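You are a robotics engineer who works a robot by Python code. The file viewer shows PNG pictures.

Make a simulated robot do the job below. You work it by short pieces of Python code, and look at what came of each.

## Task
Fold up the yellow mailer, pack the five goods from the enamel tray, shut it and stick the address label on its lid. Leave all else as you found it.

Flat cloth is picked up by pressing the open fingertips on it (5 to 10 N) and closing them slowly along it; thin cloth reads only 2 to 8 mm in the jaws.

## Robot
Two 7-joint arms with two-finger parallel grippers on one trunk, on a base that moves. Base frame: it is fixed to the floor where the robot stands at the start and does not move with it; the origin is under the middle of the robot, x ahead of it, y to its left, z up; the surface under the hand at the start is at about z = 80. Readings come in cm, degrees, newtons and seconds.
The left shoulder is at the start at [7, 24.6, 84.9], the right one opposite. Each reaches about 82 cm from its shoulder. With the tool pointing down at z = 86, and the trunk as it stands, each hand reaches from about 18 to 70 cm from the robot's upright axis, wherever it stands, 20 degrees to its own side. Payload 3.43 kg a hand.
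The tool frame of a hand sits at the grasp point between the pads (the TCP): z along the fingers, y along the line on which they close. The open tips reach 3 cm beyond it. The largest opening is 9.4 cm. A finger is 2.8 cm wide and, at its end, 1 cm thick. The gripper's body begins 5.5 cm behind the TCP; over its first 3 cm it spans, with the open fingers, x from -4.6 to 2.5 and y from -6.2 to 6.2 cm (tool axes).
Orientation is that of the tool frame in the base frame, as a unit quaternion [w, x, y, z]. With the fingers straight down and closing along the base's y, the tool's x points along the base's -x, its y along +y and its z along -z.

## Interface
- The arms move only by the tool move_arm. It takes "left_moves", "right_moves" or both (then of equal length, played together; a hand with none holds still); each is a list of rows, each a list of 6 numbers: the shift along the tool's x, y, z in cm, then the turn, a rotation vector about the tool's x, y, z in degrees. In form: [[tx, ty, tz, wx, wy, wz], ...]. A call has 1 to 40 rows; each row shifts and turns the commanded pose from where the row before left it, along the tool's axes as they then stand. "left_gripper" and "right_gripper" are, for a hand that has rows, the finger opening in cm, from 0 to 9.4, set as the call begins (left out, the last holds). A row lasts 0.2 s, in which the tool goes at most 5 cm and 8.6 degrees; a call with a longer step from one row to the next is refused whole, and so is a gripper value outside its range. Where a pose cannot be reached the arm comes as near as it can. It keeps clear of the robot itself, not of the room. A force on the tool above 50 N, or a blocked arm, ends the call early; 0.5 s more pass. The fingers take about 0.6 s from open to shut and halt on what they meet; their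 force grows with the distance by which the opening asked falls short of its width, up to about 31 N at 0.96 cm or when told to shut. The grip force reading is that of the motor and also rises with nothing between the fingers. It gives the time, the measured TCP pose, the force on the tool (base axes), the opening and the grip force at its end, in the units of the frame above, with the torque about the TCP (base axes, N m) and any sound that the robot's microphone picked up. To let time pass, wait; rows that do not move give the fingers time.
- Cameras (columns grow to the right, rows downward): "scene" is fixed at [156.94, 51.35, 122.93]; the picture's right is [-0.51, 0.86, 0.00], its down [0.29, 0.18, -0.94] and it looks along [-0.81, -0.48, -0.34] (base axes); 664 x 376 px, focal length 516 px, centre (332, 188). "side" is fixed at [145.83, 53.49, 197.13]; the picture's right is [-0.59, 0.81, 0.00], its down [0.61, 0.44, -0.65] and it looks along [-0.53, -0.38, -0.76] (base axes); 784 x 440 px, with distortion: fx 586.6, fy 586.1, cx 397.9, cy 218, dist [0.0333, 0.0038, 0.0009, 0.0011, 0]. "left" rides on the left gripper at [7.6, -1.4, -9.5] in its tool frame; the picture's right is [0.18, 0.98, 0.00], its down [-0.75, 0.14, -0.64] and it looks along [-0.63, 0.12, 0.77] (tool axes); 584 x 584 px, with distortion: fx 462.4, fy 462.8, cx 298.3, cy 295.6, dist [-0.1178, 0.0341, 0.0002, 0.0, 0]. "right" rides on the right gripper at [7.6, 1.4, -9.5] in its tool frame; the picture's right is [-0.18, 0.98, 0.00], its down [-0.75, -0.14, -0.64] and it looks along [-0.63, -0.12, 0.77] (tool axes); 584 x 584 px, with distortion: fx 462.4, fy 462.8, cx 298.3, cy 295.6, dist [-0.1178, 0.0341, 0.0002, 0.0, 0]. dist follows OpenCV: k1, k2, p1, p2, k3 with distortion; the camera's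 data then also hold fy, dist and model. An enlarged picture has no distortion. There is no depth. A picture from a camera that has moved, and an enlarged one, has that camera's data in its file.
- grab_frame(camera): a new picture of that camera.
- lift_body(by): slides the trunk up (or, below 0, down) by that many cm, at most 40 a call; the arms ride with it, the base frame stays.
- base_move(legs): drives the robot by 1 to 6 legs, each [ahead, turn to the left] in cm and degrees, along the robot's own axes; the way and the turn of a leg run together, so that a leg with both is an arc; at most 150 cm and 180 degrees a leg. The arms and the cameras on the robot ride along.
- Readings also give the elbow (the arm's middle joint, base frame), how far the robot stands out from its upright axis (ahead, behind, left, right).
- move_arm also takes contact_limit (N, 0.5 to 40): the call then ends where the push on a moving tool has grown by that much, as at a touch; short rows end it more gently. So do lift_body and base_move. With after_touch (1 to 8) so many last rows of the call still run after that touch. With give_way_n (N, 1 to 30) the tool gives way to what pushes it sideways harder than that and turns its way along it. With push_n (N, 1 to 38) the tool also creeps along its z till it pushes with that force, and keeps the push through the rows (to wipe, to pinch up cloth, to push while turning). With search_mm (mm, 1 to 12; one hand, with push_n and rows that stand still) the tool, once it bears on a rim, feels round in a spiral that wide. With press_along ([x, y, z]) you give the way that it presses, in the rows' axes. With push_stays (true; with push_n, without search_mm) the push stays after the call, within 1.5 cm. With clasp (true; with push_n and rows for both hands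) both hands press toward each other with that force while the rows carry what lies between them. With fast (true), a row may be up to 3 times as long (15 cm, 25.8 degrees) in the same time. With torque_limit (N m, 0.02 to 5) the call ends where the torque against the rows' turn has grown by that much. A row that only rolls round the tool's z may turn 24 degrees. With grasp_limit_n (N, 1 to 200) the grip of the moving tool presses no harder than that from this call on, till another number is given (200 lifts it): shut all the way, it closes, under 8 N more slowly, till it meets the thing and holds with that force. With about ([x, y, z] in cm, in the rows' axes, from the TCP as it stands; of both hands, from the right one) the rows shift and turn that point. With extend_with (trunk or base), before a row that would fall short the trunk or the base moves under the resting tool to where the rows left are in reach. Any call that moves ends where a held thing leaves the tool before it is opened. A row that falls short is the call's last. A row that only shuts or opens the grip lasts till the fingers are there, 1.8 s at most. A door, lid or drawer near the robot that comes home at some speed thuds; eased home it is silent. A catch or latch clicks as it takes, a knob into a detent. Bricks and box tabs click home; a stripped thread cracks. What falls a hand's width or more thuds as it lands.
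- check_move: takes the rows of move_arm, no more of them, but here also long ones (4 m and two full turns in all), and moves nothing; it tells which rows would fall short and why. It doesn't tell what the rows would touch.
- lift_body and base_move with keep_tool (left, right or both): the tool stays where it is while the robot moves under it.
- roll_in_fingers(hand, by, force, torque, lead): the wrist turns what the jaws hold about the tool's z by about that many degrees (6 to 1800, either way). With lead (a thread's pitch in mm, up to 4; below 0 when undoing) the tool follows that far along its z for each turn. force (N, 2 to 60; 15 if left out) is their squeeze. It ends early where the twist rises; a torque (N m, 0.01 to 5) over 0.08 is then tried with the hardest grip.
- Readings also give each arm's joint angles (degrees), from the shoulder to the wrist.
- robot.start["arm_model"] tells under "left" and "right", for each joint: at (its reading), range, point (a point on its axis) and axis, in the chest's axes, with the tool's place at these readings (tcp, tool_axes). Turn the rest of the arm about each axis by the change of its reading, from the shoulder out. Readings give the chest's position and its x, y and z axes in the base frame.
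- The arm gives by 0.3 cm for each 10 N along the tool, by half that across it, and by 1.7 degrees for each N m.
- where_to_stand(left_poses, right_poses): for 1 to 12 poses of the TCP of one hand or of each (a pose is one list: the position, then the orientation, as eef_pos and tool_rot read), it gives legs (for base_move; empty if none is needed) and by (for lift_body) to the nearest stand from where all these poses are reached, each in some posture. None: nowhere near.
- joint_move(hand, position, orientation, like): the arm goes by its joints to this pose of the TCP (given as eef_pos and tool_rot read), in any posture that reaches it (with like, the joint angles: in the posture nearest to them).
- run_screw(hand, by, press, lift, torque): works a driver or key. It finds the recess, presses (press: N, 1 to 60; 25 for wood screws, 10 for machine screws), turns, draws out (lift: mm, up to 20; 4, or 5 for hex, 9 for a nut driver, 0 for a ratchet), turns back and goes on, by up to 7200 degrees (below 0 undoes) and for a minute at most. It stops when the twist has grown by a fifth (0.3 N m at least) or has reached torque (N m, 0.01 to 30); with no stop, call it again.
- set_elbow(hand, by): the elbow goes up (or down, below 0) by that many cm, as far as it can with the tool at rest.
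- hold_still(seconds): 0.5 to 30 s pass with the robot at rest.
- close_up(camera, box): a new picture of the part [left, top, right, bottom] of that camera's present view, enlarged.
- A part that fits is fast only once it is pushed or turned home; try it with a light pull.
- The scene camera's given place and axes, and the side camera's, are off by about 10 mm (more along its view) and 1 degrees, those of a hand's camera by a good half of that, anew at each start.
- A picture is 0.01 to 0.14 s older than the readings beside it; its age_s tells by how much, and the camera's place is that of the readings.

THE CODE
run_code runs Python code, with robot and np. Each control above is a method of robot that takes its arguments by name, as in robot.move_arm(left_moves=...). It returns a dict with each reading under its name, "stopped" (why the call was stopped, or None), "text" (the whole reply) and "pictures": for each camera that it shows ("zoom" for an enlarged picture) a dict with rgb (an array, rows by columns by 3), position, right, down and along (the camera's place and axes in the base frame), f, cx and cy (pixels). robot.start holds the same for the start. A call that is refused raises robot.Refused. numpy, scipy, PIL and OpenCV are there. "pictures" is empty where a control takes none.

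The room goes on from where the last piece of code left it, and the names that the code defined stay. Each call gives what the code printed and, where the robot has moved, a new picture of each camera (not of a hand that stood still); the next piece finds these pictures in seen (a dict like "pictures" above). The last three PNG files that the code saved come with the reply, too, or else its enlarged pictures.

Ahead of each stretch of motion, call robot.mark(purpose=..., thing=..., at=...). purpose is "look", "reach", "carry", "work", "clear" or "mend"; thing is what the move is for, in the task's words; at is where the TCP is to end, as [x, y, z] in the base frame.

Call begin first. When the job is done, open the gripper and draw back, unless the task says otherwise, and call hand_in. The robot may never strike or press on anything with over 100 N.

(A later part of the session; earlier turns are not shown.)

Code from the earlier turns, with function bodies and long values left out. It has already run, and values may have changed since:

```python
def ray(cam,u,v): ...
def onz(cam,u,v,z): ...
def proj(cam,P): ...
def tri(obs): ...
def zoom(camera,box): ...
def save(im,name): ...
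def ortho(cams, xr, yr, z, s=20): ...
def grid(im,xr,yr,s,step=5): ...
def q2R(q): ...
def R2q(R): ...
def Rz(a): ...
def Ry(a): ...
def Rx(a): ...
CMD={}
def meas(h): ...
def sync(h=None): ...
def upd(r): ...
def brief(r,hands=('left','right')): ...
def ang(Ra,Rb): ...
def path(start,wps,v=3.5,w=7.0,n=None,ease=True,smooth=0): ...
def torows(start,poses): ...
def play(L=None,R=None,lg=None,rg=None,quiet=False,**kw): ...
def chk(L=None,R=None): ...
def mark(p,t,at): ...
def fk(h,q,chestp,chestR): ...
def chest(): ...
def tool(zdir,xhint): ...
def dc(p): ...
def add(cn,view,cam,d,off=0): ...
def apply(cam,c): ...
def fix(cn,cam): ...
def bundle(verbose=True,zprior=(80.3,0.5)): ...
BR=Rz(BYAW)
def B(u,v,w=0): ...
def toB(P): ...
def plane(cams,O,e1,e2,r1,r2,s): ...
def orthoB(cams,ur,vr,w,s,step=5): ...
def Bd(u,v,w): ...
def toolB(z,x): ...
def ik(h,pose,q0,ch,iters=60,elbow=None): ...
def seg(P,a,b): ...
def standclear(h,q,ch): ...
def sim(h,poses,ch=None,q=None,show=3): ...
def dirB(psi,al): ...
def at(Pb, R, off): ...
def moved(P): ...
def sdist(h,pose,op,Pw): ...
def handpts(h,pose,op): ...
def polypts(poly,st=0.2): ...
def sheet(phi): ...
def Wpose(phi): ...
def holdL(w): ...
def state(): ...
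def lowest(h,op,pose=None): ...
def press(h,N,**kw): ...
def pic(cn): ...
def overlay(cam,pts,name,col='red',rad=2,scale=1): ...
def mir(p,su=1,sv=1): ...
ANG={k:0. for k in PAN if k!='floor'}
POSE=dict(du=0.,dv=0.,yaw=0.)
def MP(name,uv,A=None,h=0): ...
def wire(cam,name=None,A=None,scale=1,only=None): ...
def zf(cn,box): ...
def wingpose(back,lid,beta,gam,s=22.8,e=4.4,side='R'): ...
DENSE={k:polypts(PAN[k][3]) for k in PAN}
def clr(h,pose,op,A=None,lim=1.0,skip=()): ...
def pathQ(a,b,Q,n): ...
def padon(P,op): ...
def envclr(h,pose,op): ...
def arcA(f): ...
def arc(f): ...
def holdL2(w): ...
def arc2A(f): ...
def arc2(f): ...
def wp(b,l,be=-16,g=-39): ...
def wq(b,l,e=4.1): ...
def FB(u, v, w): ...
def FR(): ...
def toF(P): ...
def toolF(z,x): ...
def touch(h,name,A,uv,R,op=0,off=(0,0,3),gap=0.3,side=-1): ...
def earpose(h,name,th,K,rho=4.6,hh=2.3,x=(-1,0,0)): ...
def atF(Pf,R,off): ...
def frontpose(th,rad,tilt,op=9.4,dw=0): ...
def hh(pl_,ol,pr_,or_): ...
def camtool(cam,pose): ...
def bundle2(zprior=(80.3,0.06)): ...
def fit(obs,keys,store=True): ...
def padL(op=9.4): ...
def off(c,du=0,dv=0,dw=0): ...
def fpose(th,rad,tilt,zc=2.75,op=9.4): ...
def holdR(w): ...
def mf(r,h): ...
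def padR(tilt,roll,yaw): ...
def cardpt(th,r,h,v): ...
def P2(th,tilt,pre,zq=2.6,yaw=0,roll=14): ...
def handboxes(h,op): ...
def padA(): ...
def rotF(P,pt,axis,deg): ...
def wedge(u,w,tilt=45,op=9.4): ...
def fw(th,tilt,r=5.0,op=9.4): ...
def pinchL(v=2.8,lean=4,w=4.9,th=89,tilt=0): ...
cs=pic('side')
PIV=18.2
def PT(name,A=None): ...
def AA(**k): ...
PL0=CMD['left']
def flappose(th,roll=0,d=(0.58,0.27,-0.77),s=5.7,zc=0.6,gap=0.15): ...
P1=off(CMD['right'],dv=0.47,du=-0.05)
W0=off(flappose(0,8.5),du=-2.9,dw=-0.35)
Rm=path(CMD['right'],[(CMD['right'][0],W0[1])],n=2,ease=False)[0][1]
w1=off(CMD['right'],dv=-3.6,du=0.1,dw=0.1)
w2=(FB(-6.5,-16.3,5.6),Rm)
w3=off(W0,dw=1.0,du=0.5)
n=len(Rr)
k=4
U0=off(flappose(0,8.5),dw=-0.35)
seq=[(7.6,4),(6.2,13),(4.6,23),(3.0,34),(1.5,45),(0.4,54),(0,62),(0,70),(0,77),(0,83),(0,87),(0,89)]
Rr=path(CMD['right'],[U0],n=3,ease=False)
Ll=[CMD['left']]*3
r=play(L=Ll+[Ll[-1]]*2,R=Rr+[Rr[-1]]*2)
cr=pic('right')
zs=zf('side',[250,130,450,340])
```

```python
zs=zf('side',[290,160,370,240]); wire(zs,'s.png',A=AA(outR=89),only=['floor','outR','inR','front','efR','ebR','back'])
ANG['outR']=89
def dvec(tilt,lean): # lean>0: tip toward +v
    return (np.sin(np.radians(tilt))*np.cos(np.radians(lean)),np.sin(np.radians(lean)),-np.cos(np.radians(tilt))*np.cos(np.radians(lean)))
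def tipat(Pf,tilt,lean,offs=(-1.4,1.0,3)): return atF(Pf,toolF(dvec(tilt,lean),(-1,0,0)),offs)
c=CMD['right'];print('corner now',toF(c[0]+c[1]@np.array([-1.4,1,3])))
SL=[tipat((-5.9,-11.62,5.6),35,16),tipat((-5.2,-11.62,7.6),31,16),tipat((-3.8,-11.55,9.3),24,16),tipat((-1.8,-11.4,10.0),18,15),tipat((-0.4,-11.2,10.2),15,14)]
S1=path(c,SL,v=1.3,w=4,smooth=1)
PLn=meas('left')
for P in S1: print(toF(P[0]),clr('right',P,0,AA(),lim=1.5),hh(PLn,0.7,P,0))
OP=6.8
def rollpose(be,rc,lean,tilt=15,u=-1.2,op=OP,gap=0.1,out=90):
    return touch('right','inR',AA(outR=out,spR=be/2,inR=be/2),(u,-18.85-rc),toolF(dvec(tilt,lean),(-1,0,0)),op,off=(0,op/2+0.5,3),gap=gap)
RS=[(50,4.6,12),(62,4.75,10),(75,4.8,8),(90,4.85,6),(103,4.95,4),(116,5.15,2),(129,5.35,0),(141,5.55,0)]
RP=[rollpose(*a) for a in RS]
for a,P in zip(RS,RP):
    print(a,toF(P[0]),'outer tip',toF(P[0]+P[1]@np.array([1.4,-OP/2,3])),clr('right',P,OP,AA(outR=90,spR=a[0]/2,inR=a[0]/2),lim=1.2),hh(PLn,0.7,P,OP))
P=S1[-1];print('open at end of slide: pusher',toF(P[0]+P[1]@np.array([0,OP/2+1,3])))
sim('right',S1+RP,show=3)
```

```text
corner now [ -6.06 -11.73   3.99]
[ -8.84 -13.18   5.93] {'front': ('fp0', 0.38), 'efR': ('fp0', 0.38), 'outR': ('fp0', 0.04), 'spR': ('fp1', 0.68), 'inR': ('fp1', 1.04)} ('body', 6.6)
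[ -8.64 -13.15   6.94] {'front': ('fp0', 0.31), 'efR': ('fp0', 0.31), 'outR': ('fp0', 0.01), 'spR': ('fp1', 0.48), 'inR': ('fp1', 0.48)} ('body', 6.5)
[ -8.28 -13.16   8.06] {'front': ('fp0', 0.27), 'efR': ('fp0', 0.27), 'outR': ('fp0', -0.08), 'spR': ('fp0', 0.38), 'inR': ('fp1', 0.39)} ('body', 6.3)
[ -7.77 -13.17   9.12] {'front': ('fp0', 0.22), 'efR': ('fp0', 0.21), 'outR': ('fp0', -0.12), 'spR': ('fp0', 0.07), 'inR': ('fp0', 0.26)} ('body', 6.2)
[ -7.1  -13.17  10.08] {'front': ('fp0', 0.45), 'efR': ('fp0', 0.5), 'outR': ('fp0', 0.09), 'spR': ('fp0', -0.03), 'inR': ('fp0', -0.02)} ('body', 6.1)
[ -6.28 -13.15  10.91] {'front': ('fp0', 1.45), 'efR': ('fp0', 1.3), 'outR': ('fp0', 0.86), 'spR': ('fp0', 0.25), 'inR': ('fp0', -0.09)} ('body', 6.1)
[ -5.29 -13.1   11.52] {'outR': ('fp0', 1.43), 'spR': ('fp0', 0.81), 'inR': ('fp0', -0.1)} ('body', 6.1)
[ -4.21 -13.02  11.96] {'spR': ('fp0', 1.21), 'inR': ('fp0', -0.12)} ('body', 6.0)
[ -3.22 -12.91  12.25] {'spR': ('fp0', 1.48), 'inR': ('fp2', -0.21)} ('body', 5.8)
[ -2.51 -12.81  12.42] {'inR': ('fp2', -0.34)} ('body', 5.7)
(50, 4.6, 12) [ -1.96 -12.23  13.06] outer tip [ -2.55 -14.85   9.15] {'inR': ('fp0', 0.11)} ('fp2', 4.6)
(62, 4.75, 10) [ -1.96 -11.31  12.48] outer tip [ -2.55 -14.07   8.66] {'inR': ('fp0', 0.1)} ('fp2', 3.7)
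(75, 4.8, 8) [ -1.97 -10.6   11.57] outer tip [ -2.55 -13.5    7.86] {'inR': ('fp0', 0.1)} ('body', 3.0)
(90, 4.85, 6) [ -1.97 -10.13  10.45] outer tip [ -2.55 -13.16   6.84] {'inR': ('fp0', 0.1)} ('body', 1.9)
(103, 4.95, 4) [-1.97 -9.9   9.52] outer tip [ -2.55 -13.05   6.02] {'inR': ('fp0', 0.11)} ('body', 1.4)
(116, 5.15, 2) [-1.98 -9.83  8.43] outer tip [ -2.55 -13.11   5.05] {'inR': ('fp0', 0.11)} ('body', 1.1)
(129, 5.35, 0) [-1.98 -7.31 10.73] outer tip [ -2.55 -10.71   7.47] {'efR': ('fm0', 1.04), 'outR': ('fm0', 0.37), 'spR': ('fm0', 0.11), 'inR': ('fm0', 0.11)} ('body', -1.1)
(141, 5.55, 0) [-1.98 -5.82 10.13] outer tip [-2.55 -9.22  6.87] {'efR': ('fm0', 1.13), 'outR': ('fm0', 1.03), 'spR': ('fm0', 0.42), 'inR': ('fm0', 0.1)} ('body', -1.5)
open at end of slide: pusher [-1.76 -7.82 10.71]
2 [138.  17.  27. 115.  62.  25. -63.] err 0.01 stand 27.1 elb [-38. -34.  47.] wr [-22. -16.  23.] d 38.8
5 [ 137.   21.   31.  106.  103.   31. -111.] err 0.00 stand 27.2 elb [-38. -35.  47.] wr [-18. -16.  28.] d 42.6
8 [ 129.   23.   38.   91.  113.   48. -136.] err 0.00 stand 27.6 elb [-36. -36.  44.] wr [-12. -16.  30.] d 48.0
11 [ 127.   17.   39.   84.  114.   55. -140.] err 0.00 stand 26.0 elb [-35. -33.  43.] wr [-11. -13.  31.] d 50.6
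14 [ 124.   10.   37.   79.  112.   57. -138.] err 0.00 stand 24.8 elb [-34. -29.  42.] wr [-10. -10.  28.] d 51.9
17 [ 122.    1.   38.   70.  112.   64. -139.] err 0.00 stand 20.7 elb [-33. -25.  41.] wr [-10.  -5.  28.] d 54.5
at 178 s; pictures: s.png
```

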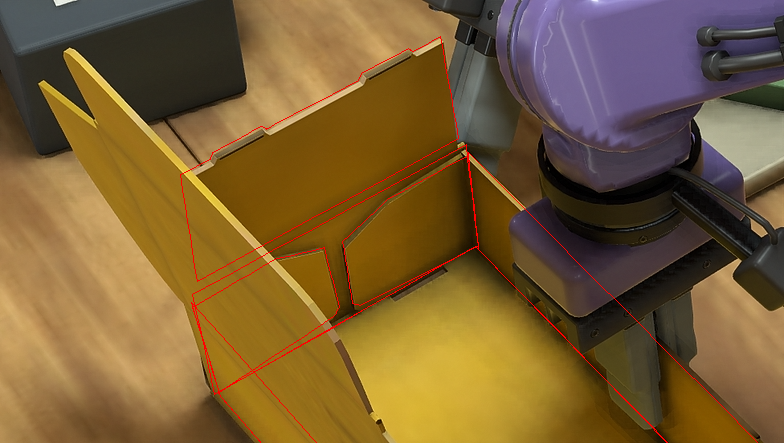

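```python
def touch2(h,name,A,uv,R,op=0,off=(0,0,3),gap=0.1,side=-1,start=1.3):
    Rp,t=PT(name,A);n=side*(BR@Rp)[:,2];P=MP(name,uv,A)[0];W=MP(name,DENSE[name],A)
    p=P-R@np.array(off,float)+n*start
    for i in range(40):
        d=min(sdist(h,(p,R),op,W).values())-gap
        if abs(d)<0.01:break
        p=p-n*d*0.9
    return (p,R)
def rollpose(be,rc,lean,tilt=15,u=-1.0,op=OP,gap=0.1,out=90):
    return touch2('right','inR',AA(outR=out,spR=be/2,inR=be/2),(u,-18.85-rc),toolF(dvec(tilt,lean),(-1,0,0)),op,off=(0,op/2+0.5,3),gap=gap)
RS=[(50,4.6,12),(62,4.75,10),(75,4.8,9),(90,4.85,8),(103,4.95,7),(116,5.15,6),(129,5.35,4),(141,5.55,2)]
RP=[rollpose(*a) for a in RS]
for a,P in zip(RS,RP):
    print(a,toF(P[0]),'outer tip',toF(P[0]+P[1]@np.array([1.4,-OP/2,3])),clr('right',P,OP,AA(outR=90,spR=a[0]/2,inR=a[0]/2),lim=1.2),hh(PLn,0.7,P,OP))
SL=[tipat((-5.9,-11.70,5.6),35,16),tipat((-5.2,-11.72,7.6),31,16),tipat((-3.8,-11.6,9.3),24,16),tipat((-1.8,-11.4,10.0),18,15),tipat((-0.2,-11.2,10.2),15,14)]
S1=path(c,SL,v=1.2,w=4,smooth=1)
print(chk(R=S1))
mark('work','right inner panel of the mailer',S1[-1][0])
r=play(R=S1+[S1[-1]]); print(mf(r,'left'),mf(r,'right'))
cr=pic('right'); wire(cr,'r.png',A=AA(outR=85,spR=12,inR=12),scale=1)
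zs=zf('side',[280,150,380,250]); wire(zs,'s.png',A=AA(outR=85,spR=12,inR=12),only=['floor','outR','inR','front','efR','ebR','back'])
state()
```

```text
(50, 4.6, 12) [ -1.76 -12.23  13.06] outer tip [ -2.35 -14.86   9.15] {'inR': ('fp0', 0.11)} ('fp2', 4.6)
(62, 4.75, 10) [ -1.76 -11.34  12.53] outer tip [ -2.35 -14.1    8.71] {'inR': ('fp0', 0.1)} ('fp2', 3.8)
(75, 4.8, 9) [ -1.77 -10.66  11.54] outer tip [ -2.35 -13.49   7.78] {'inR': ('fp0', 0.1)} ('body', 3.1)
(90, 4.85, 8) [ -1.77 -10.22  10.36] outer tip [ -2.35 -13.11   6.64] {'inR': ('fp0', 0.1)} ('body', 2.2)
(103, 4.95, 7) [ -1.77 -10.02   9.37] outer tip [ -2.35 -12.98   5.71] {'inR': ('fp0', 0.11)} ('body', 1.8)
(116, 5.15, 6) [-1.77 -9.98  8.22] outer tip [ -2.35 -13.01   4.61] {'inR': ('fp0', 0.11)} ('body', 1.7)
(129, 5.35, 4) [ -1.77 -10.24   7.07] outer tip [ -2.35 -13.4    3.58] {'inR': ('fp0', 0.11)} ('body', 1.9)
(141, 5.55, 2) [ -1.78 -10.64   6.17] outer tip [ -2.35 -13.92   2.79] {'inR': ('fp0', 0.11)} ('body', 2.1)
every row is in reach
t=182.0 stop=None
 right p=[74.51, -21.97, 92.52] F=[-0.8, -1.4, 1.7] T=[0.04, 0.05, 0.02] w=0.0 g=21.0
 right joints allow a turn about the tool's z of: [330.0, -30.0]
[ 2.94  2.08 10.1 ] [-0.39 -1.57  1.7 ]
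left [103.   6.  59.  62.  88.  90. 103.] tcp [-9.    3.9   4.96] elb [-33.  24.  33.] wr [-8.  3. 24.] stand 4.0 chest z 107.97
right [ 128.   23.   40.   88.  114.   51. -140.] tcp [ -5.94 -12.41  12.52] elb [-35. -36.  43.] wr [-11. -16.  30.] stand 27.8 chest z 107.97
at 182 s; pictures: scene, right, side, r.png, s.png
```

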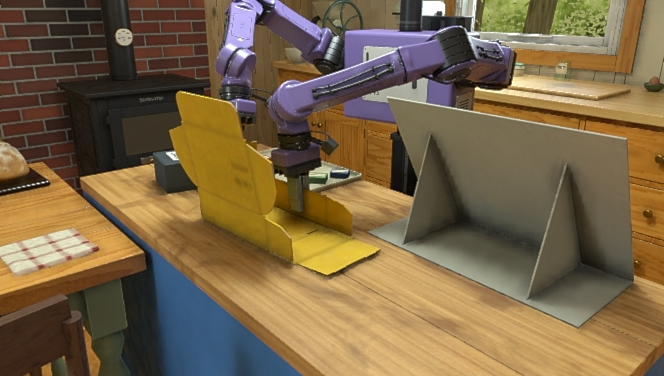

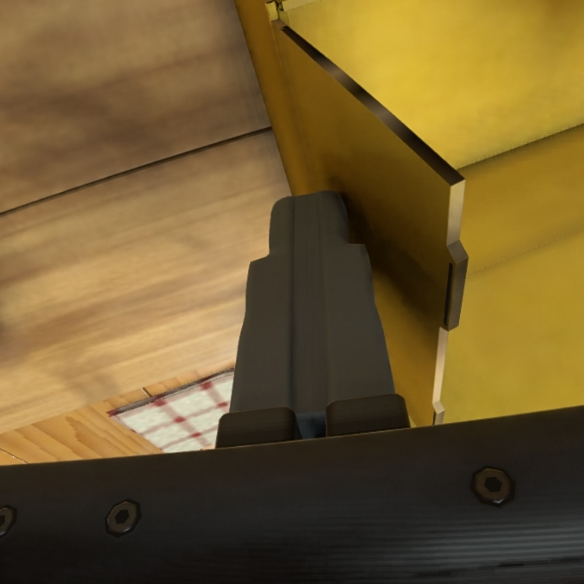

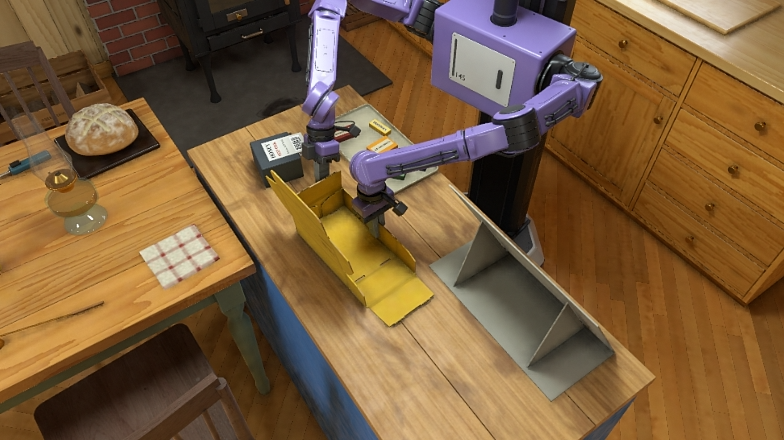

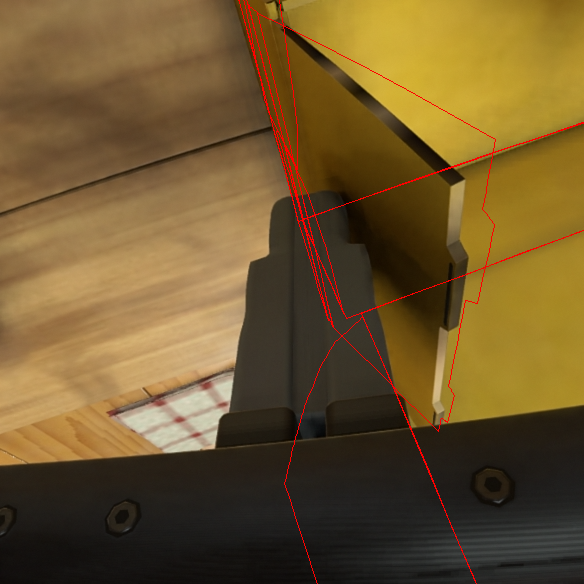

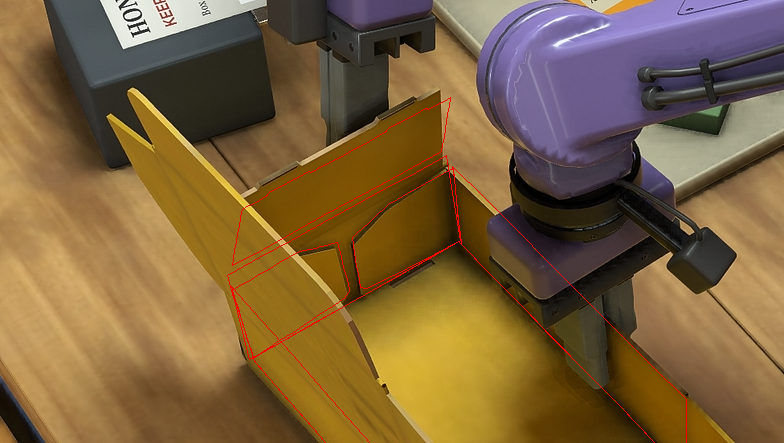

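```python
za=zf('side',[335,250,435,335]); 
pts=np.array([FB(-3.9,10.62,0.3),FB(3.9,10.62,0.3),FB(-7.45,18.2,0.3),FB(7.45,18.2,0.3),FB(-7.3,11.25,0.3)])
overlay(za,pts,'a.png')
zb=zf('side',[285,185,365,245]); overlay(zb,np.array([FB(-3.9,-10.62,0.3),FB(7.45,-11.4,0),FB(-7.15,-10.85,0.3),FB(7.45,0,0),FB(-7.3,-11,6.95)]),'b.png')
zc=zf('right',[220,0,420,200]); wire(zc,'c.png',A=AA(outR=84,spR=8,inR=8),only=['outR','spR','inR','front','efR'])
```

```text
at 182 s; pictures: a.png, b.png, c.png
```

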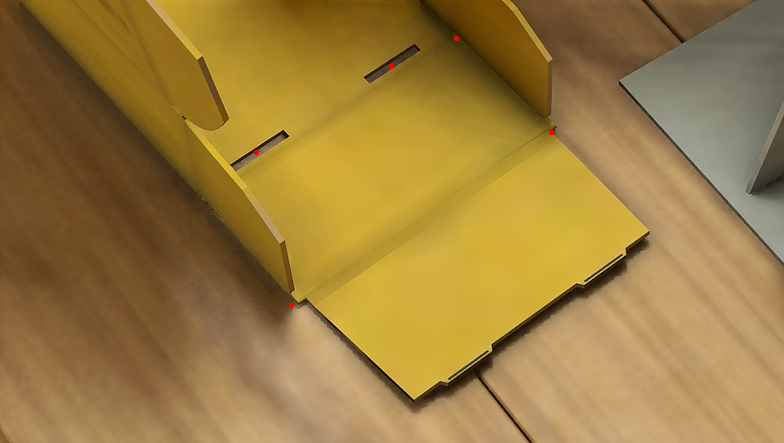

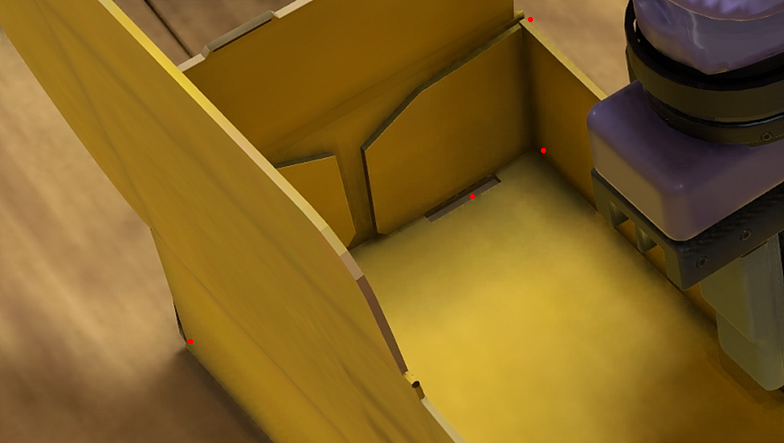

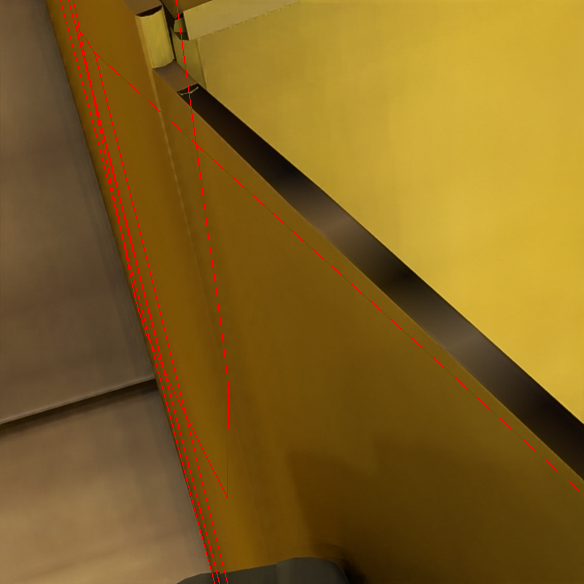

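```python
fit([(za,'floor',(-3.9,10.62),(392,63)),(za,'floor',(3.9,10.62),(260,149)),(zb,'floor',(-3.9,-10.62),(463,198)),(za,'outL',(7.45,18.2),(298,300),0.15),(za,'outL',(-7.45,18.2),(556,128),0.15),(zb,'front',(-14.1,-11),(521,22))],['du','dv','yaw'],store=False)
A_=AA();print(POSE)
o=fit([(za,'floor',(-3.9,10.62),(392,63)),(za,'floor',(3.9,10.62),(260,149)),(zb,'floor',(-3.9,-10.62),(463,198)),(za,'outL',(7.45,18.2),(298,300),0.15),(za,'outL',(-7.45,18.2),(556,128),0.15),(zb,'front',(-14.1,-11),(521,22))],['du','dv','yaw'],store=True)
wire(zc,'c.png',A=AA(outR=90,spR=4,inR=4),only=['outR','spR','inR','front','efR'])
wire(cr,'r.png',A=AA(outR=90,spR=4,inR=4),only=['outR','spR','inR','front','efR','back','floor'])
print(toF(meas('left')[0]),toF(meas('right')[0]))
```

```text
{'du': -1.9, 'dv': 0.12, 'yaw': -6.17} res [ 0.  0. -0.  2.  1. -0.  1.  3. -1. -2. -0. -2.]
{'du': -1.95, 'dv': 0.14, 'yaw': -7.38}
{'du': -1.9, 'dv': 0.12, 'yaw': -6.17} res [ 0.  0. -0.  2.  1. -0.  1.  3. -1. -2. -0. -2.]
[-7.47  2.99  4.96] [ -2.67 -12.89  12.52]
at 182 s; pictures: c.png, r.png
```

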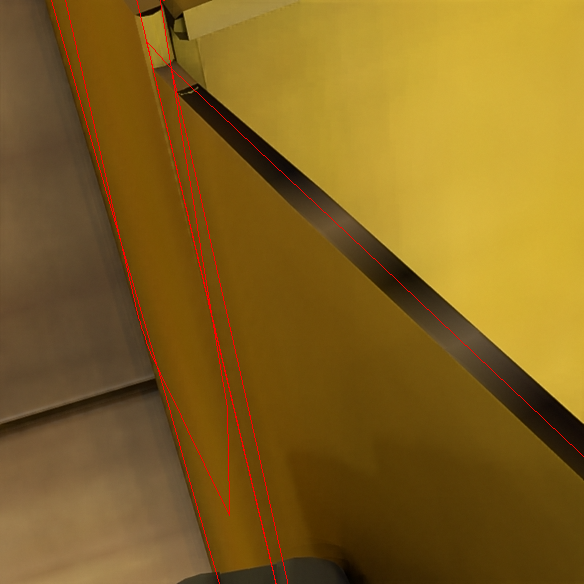

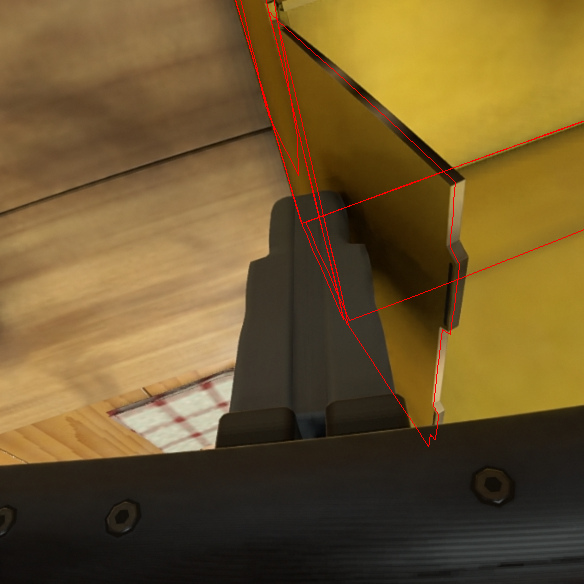

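```python
ANG.update(outR=90,spR=4,inR=4)
RS=[(50,4.6,12),(62,4.75,10),(75,4.8,9),(90,4.85,8),(103,4.95,7),(116,5.15,6),(129,5.35,4),(141,5.55,2)]
RP=[rollpose(*a) for a in RS]
Rr=path(CMD['right'],[RP[0]],n=3,ease=False)+RP[1:]
print(chk(R=Rr))
mark('work','right inner panel of the mailer',Rr[-1][0])
r=play(R=Rr+[Rr[-1]]*2,rg=OP,contact_limit=15); print(mf(r,'left'),mf(r,'right'))
A_=AA(outR=90,spR=70,inR=70)
cr=pic('right'); wire(cr,'r.png',A=A_,only=['outR','spR','inR','front','efR','back','floor'])
zs=zf('side',[280,150,380,250]); wire(zs,'s.png',A=A_,only=['floor','outR','inR','front','back'])
state()
```

```text
every row is in reach
t=186.3 stop=None
 right p=[76.07, -20.11, 86.1] F=[-0.4, 1.3, 1.5] T=[0.11, -0.02, -0.01] w=6.84 g=0.4
 right joints allow a turn about the tool's z of: [330.0, -30.0]
[ 2.67  1.16 10.34] [0.19 1.07 2.35]
left [103.   6.  59.  62.  88.  90. 103.] tcp [-9.01  3.9   4.96] elb [-33.  24.  33.] wr [-8.  3. 24.] stand 4.0 chest z 107.98
right [ 121.    9.   35.   78.  110.   54. -137.] tcp [ -4.67 -10.34   6.1 ] elb [-33. -29.  41.] wr [-10. -10.  25.] stand 26.3 chest z 107.98
at 186 s; pictures: scene, right, side, r.png, s.png
```

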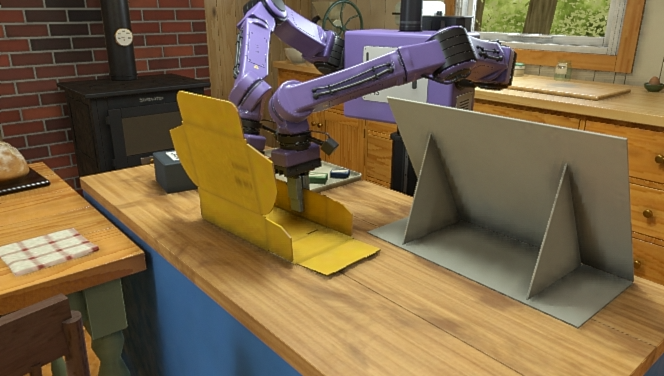

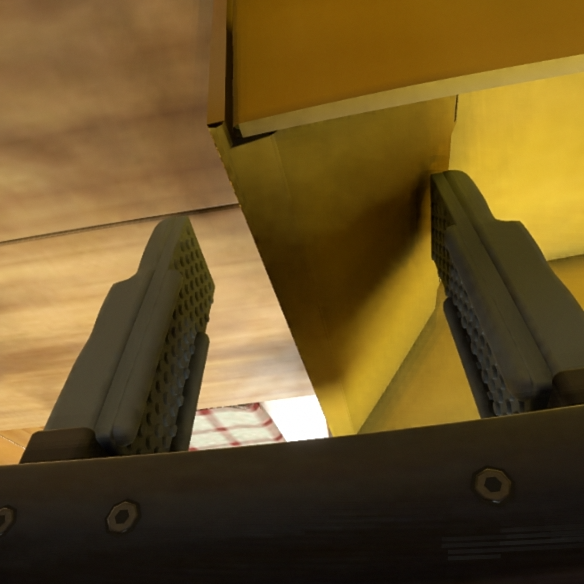

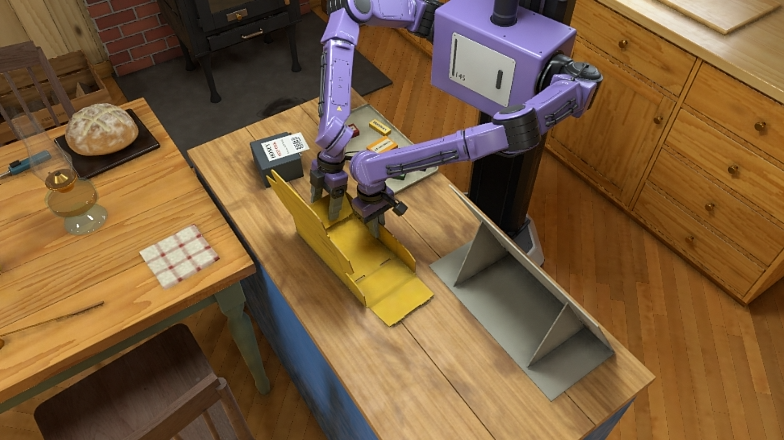

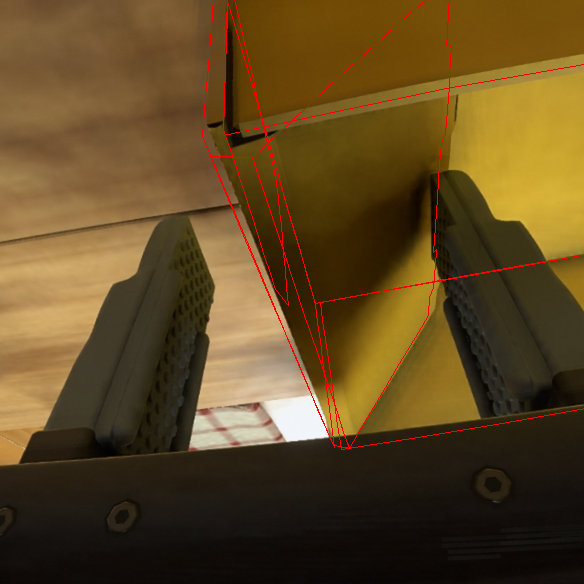

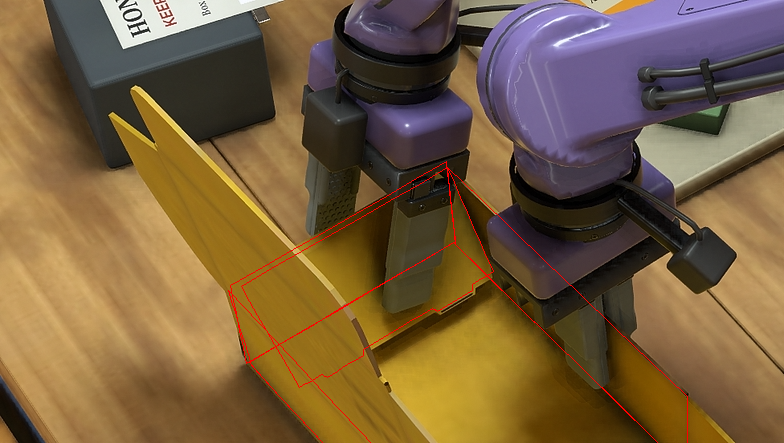

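```python
Rq=toolF(dvec(15,0),(-1,0,0))
Q1=atF((-1.0,-10.25,1.55),Rq,(0,0,3)); Q2=atF((-1.0,-10.85,1.55),Rq,(0,0,3))
print(toF(Q1[0]),lowest('right',2.6,Q1),hh(PLn,0.7,Q1,2.6))
mark('work','tabs of the right side wall',Q2[0])
r=play(R=path(CMD['right'],[Q1],n=3,ease=False),rg=2.9); print(mf(r,'left'),mf(r,'right'))
cr=pic('right'); save(cr['rgb'],'r0.png')
if not r['stopped']:
    r=play(R=[Q2]*4,rg=0); print(mf(r,'left'),mf(r,'right')); print(r['text'])
```

```text
[ -1.78 -10.25   4.45] [ -5.59 -12.1    1.19] ('body', 1.6)
t=187.7 stop=None
 right p=[75.94, -19.63, 84.7] F=[-0.4, -1.0, 7.8] T=[0.16, -0.03, -0.07] w=2.99 g=4.4
 right joints allow a turn about the tool's z of: [330.0, -30.0]
[ 3.47  1.73 10.2 ] [-0.13 -1.07  7.8 ]
  ! right off by [ 0.12 -0.05  0.4 ] 1.6 deg
t=189.4 stop=None
 right p=[76.01, -20.27, 84.85] F=[-2.3, -1.1, 7.7] T=[0.72, -0.1, -0.01] w=1.64 g=27.6
 right joints allow a turn about the tool's z of: [330.0, -30.0]
[ 2.96 -0.05 10.34] [-1.43  1.69  6.64]
time: 189.4
left_eef_pos: [73.87, -5.49, 84.97]
left_tool_rot: [-0.03, 0.795, 0.606, 0.018]
left_ft_force: [2.3, 0.8, 11.0]
left_mean force: [2.85, -0.8, 10.34]
left_wrist_torque: [0.07, -0.16, 0.23]
left_gripper_width: 0.72
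left_grasp_force: 30.8
left_joint angles: [103.1, 5.7, 59.3, 62.0, 88.1, 89.6, 102.6]
left_elbow: [52.72, 17.36, 113.05]
right_eef_pos: [76.01, -20.27, 84.85]
right_tool_rot: [0.133, 0.133, 0.982, -0.005]
right_ft_force: [-2.3, -1.1, 7.7]
right_mean force: [-0.96, 2.0, 6.64]
right_wrist_torque: [0.72, -0.1, -0.01]
right_gripper_width: 1.64
right_grasp_force: 27.6
right_joint angles: [119.1, 8.1, 35.0, 77.7, 109.3, 53.3, -135.6]
right_elbow: [45.92, -33.94, 119.81]
right joints allow a turn about the tool's z of: [330.0, -30.0]
trunk travel left (down, up): [-66.0, 18.0]
robot x, y, heading: [15.31, -3.97, -5.4]
stands out: [65.0, 27.2, 32.9, 34.4]
chest position: [14.93, -3.92, 108.02]
chest axes: [[0.9956, -0.0941, 0.0018], [0.0941, 0.9956, 0.0002], [-0.0018, 0.0, 1.0]]
at 189 s; pictures: scene, right, side, r0.png
```

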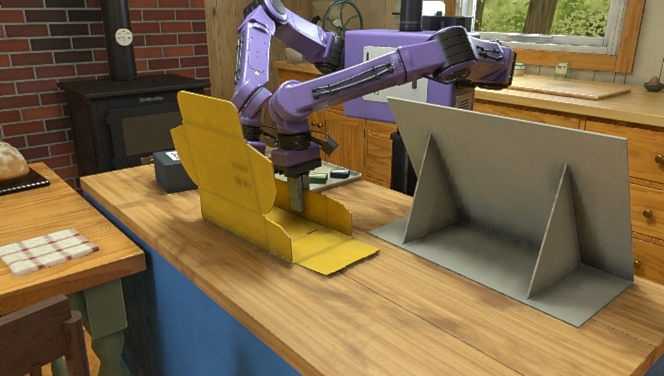

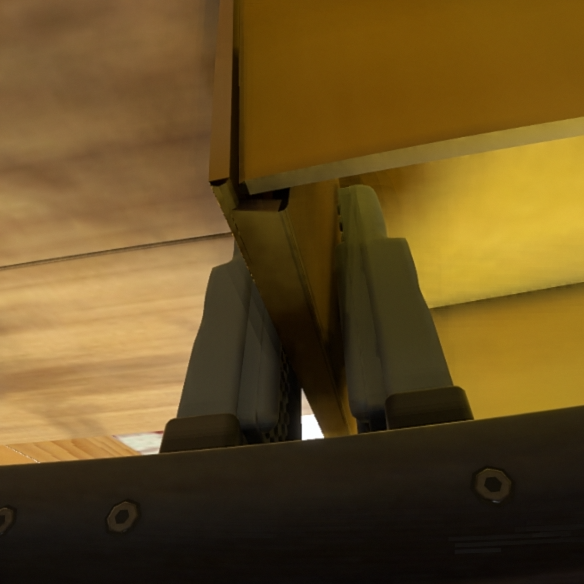

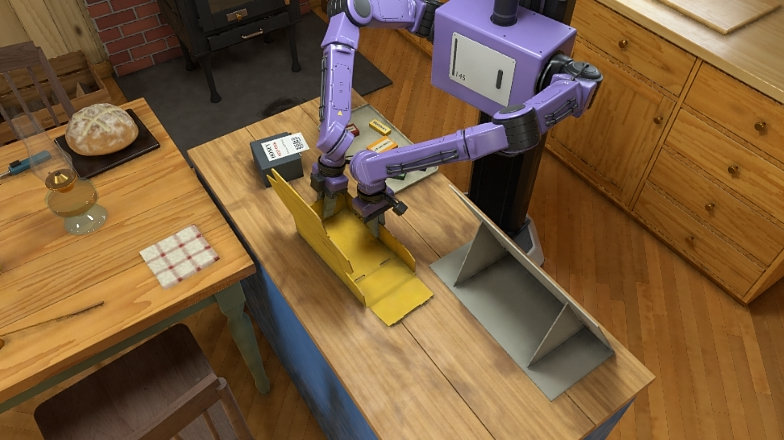

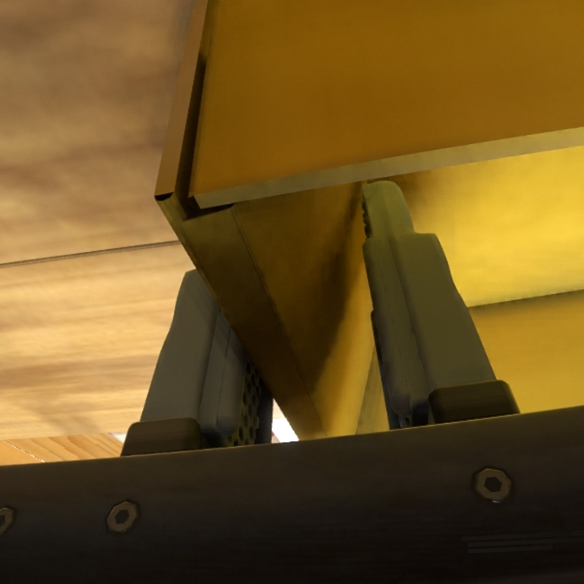

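```python
zs=zf('side',[305,180,365,240]); save(zs['rgb'],'s.png'); wire(zs,'s2.png',A=AA(outR=90,spR=90,inR=90),only=['floor','inR'])
zr=zf('right',[180,120,420,360]); save(zr['rgb'],'r.png')
```

```text
at 189 s; pictures: s.png, s2.png, r.png
```

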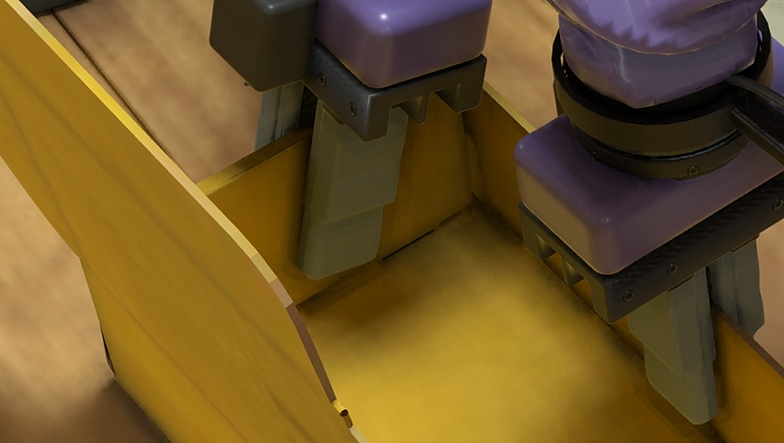

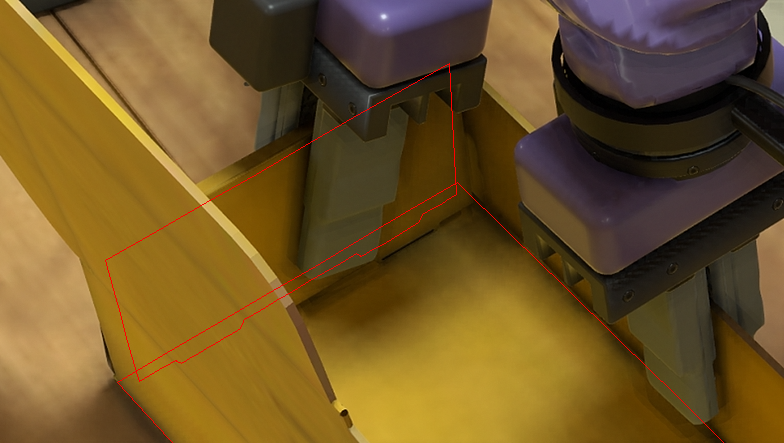

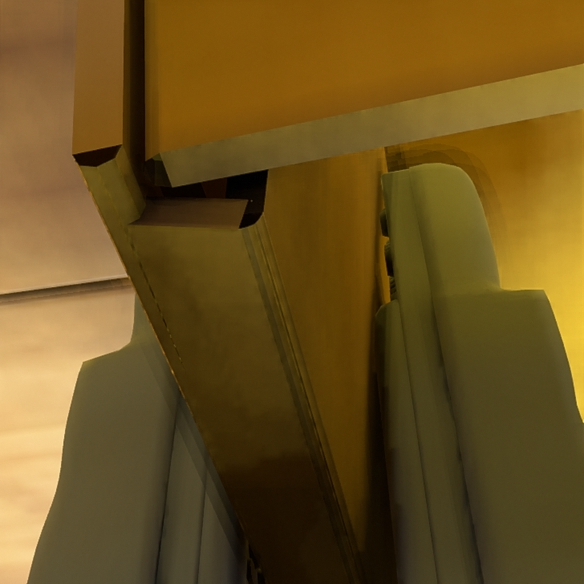

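```python
Q3=off(Q2,dw=0.5,dv=-0.15)
mark('work','tabs of the right side wall',Q3[0])
r=play(R=path(CMD['right'],[Q3],n=2,ease=False)+[Q3]*2); print(mf(r,'left'),mf(r,'right'))
zs=zf('side',[305,180,365,240]); save(zs['rgb'],'s.png')
```

```text
t=190.5 stop=None
 right p=[76.0, -20.32, 84.86] F=[-0.3, 1.5, -0.5] T=[0.42, -0.11, -0.03] w=1.55 g=25.1
 right joints allow a turn about the tool's z of: [330.0, -30.0]
[ 1.85 -0.13 11.33] [-1.75  1.41 -0.77]
at 190 s; pictures: scene, side, s.png
```

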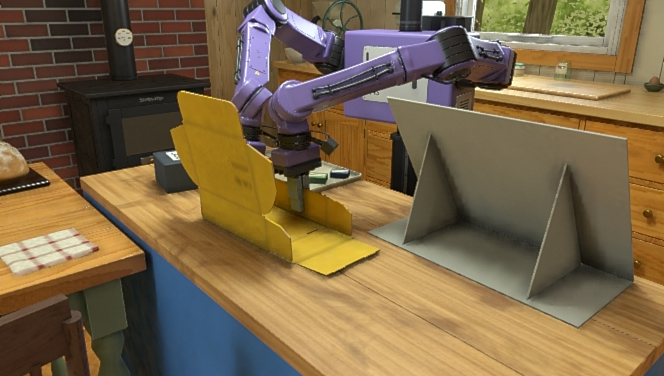

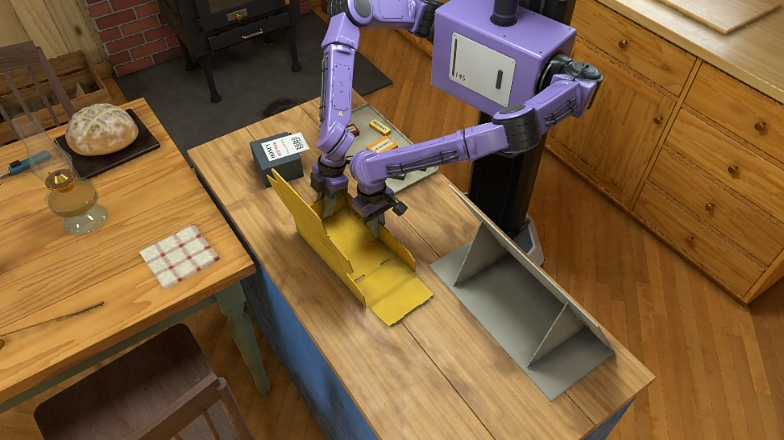

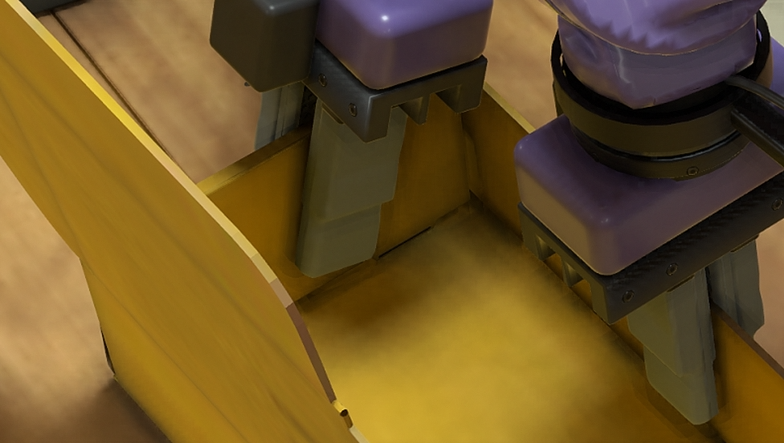

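```python
p=proj(cs,MP('inL',(-3.85,25.6)))[0];print(p)
za=zf('side',[p[0]-12,p[1]-8,p[0]+12,p[1]+8]); save(za['rgb'],'a.png')
p=proj(cs,FB(-3.9,-10.5,0.3))[0];print(p)
zb=zf('side',[p[0]-14,p[1]-9,p[0]+14,p[1]+9]); 
sl=[FB(-5.43,-10.40,0.3),FB(-2.37,-10.40,0.3),FB(-7.15,-10.47,0.3)]
overlay(zb,np.array(sl),'b.png')
csc=pic('scene');p=proj(csc,FB(-3.9,-10.5,0.3))[0];print(p)
zc=zf('scene',[p[0]-30,p[1]-17,p[0]+30,p[1]+17]);overlay(zc,np.array(sl),'c.png')
```

```text
[425.18 302.95]
[335.12 212.09]
[248.37 203.98]
at 190 s; pictures: a.png, b.png, c.png
```

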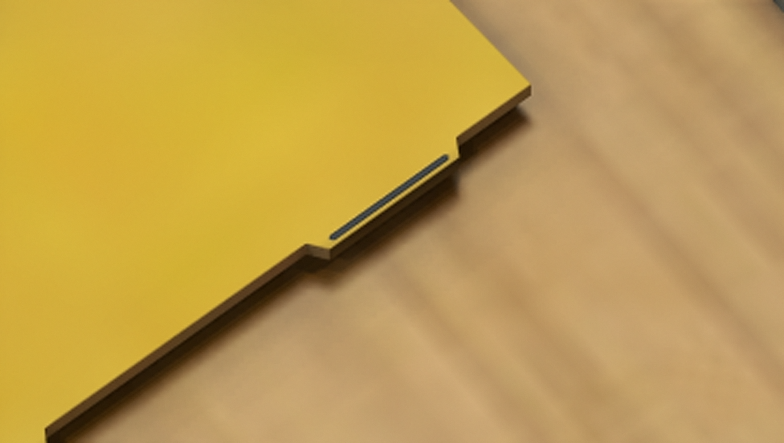

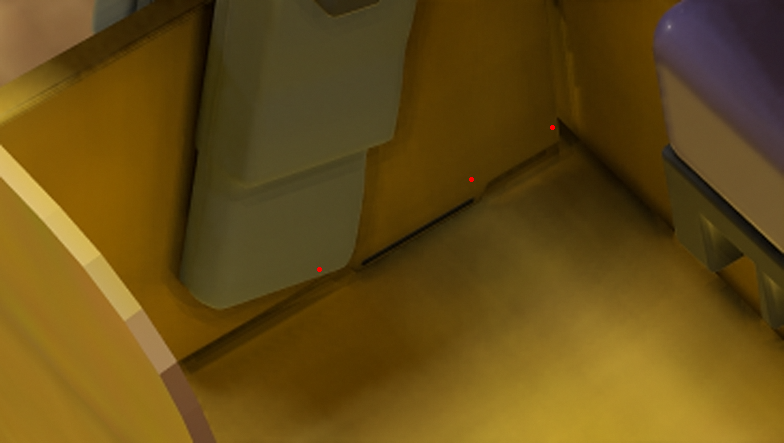

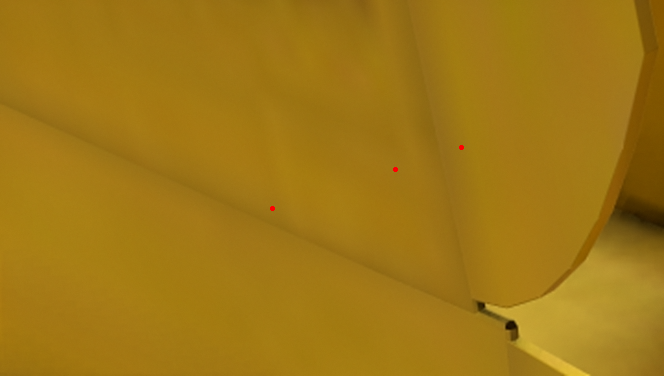

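```python
m=meas('right');print(toF(m[0]),toF(CMD['right'][0]))
Q4=(FB(*(toF(m[0])+[0.25,0.0,-1.03])),Rq)
print(lowest('right',2.4,Q4),clr('right',Q4,2.4,AA(outR=90,spR=90,inR=87),lim=1.0),hh(PLn,0.7,Q4,2.4))
mark('work','tabs of the right side wall',Q4[0])
r=play(R=[CMD['right']]+path(CMD['right'],[Q4],n=2,ease=False),rg=2.5); print(mf(r,'left'),mf(r,'right'))
if not r['stopped']:
    r=play(R=[Q4]*4,rg=0); print(mf(r,'left'),mf(r,'right'))
zb=zf('side',[321,203,349,221]); overlay(zb,np.array(sl),'b.png')
```

```text
[ -1.65 -10.92   4.86] [ -1.78 -11.     4.95]
[ -5.27 -12.71   0.57] {'floor': ('fp0', 0.44), 'efR': ('fm0', 0.75), 'ebR': ('fm0', 0.88), 'outR': ('fm0', 0.87), 'spR': ('fm2', 0.87), 'inR': ('fp0', 0.54)} ('body', 2.3)
t=191.9 stop=None
 right p=[76.16, -20.28, 83.94] F=[0.2, 3.2, 3.1] T=[0.14, -0.01, -0.04] w=2.59 g=1.6
 right joints allow a turn about the tool's z of: [330.0, -30.0]
[ 1.69  0.65 11.2 ] [-0.62  3.15  3.1 ]
t=193.1 stop=None
 right p=[76.2, -20.6, 83.82] F=[-2.0, -3.4, 1.1] T=[-0.05, 0.06, 0.05] w=1.28 g=31.7
 right joints allow a turn about the tool's z of: [330.0, -30.0]
[ 1.49  1.43 11.24] [-0.61 -1.64  1.67]
at 193 s; pictures: scene, right, side, b.png
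```

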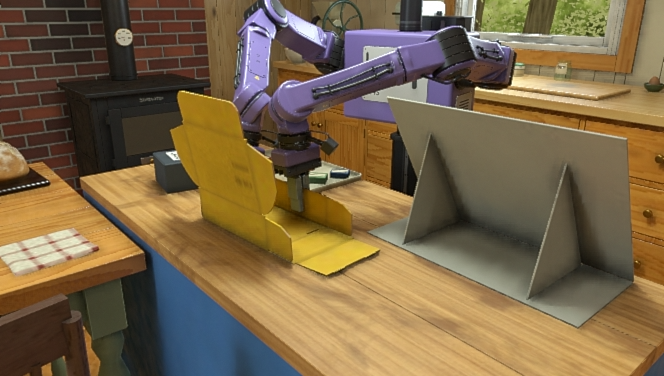

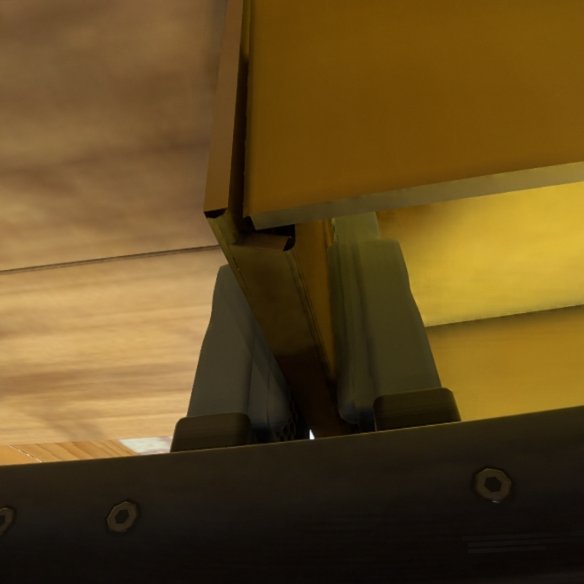

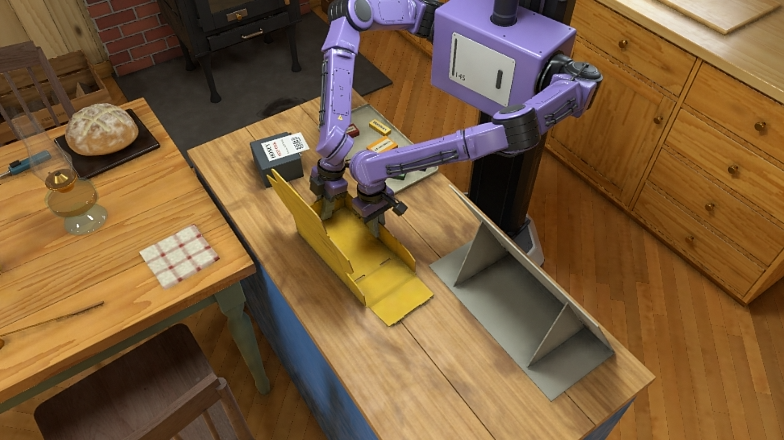

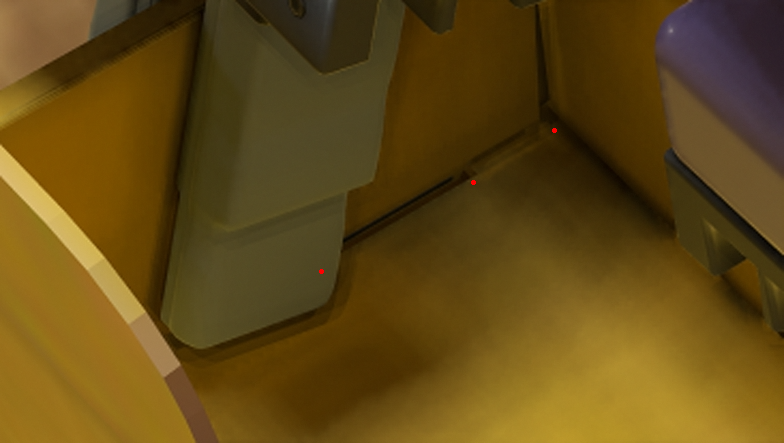

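```python
mark('work','tabs of the right side wall',Q4[0])
r=play(R=[Q4]*3,rg=2.2); print(r['text'][-400:])
zb=zf('side',[321,203,349,221]); overlay(zb,np.array(sl),'b.png')
zr=zf('right',[180,120,420,360]); save(zr['rgb'],'r.png')
```

```text
t=194.9 stop=None
 right p=[76.09, -20.51, 83.86] F=[0.1, 0.8, -0.1] T=[0.01, 0.03, 0.01] w=2.2 g=0.2
 right joints allow a turn about the tool's z of: [330.0, -30.0]
les: [117.7, 6.9, 34.5, 76.0, 108.4, 54.3, -136.2]
right_elbow: [46.14, -33.56, 119.17]
right joints allow a turn about the tool's z of: [330.0, -30.0]
trunk travel left (down, up): [-66.0, 18.0]
robot x, y, heading: [15.31, -3.97, -5.4]
stands out: [65.4, 27.2, 32.8, 33.7]
chest position: [15.07, -3.97, 107.96]
chest axes: [[0.9956, -0.0936, 0.0011], [0.0936, 0.9956, 0.0], [-0.0011, 0.0001, 1.0]]
at 195 s; pictures: scene, right, side, b.png, r.png
```

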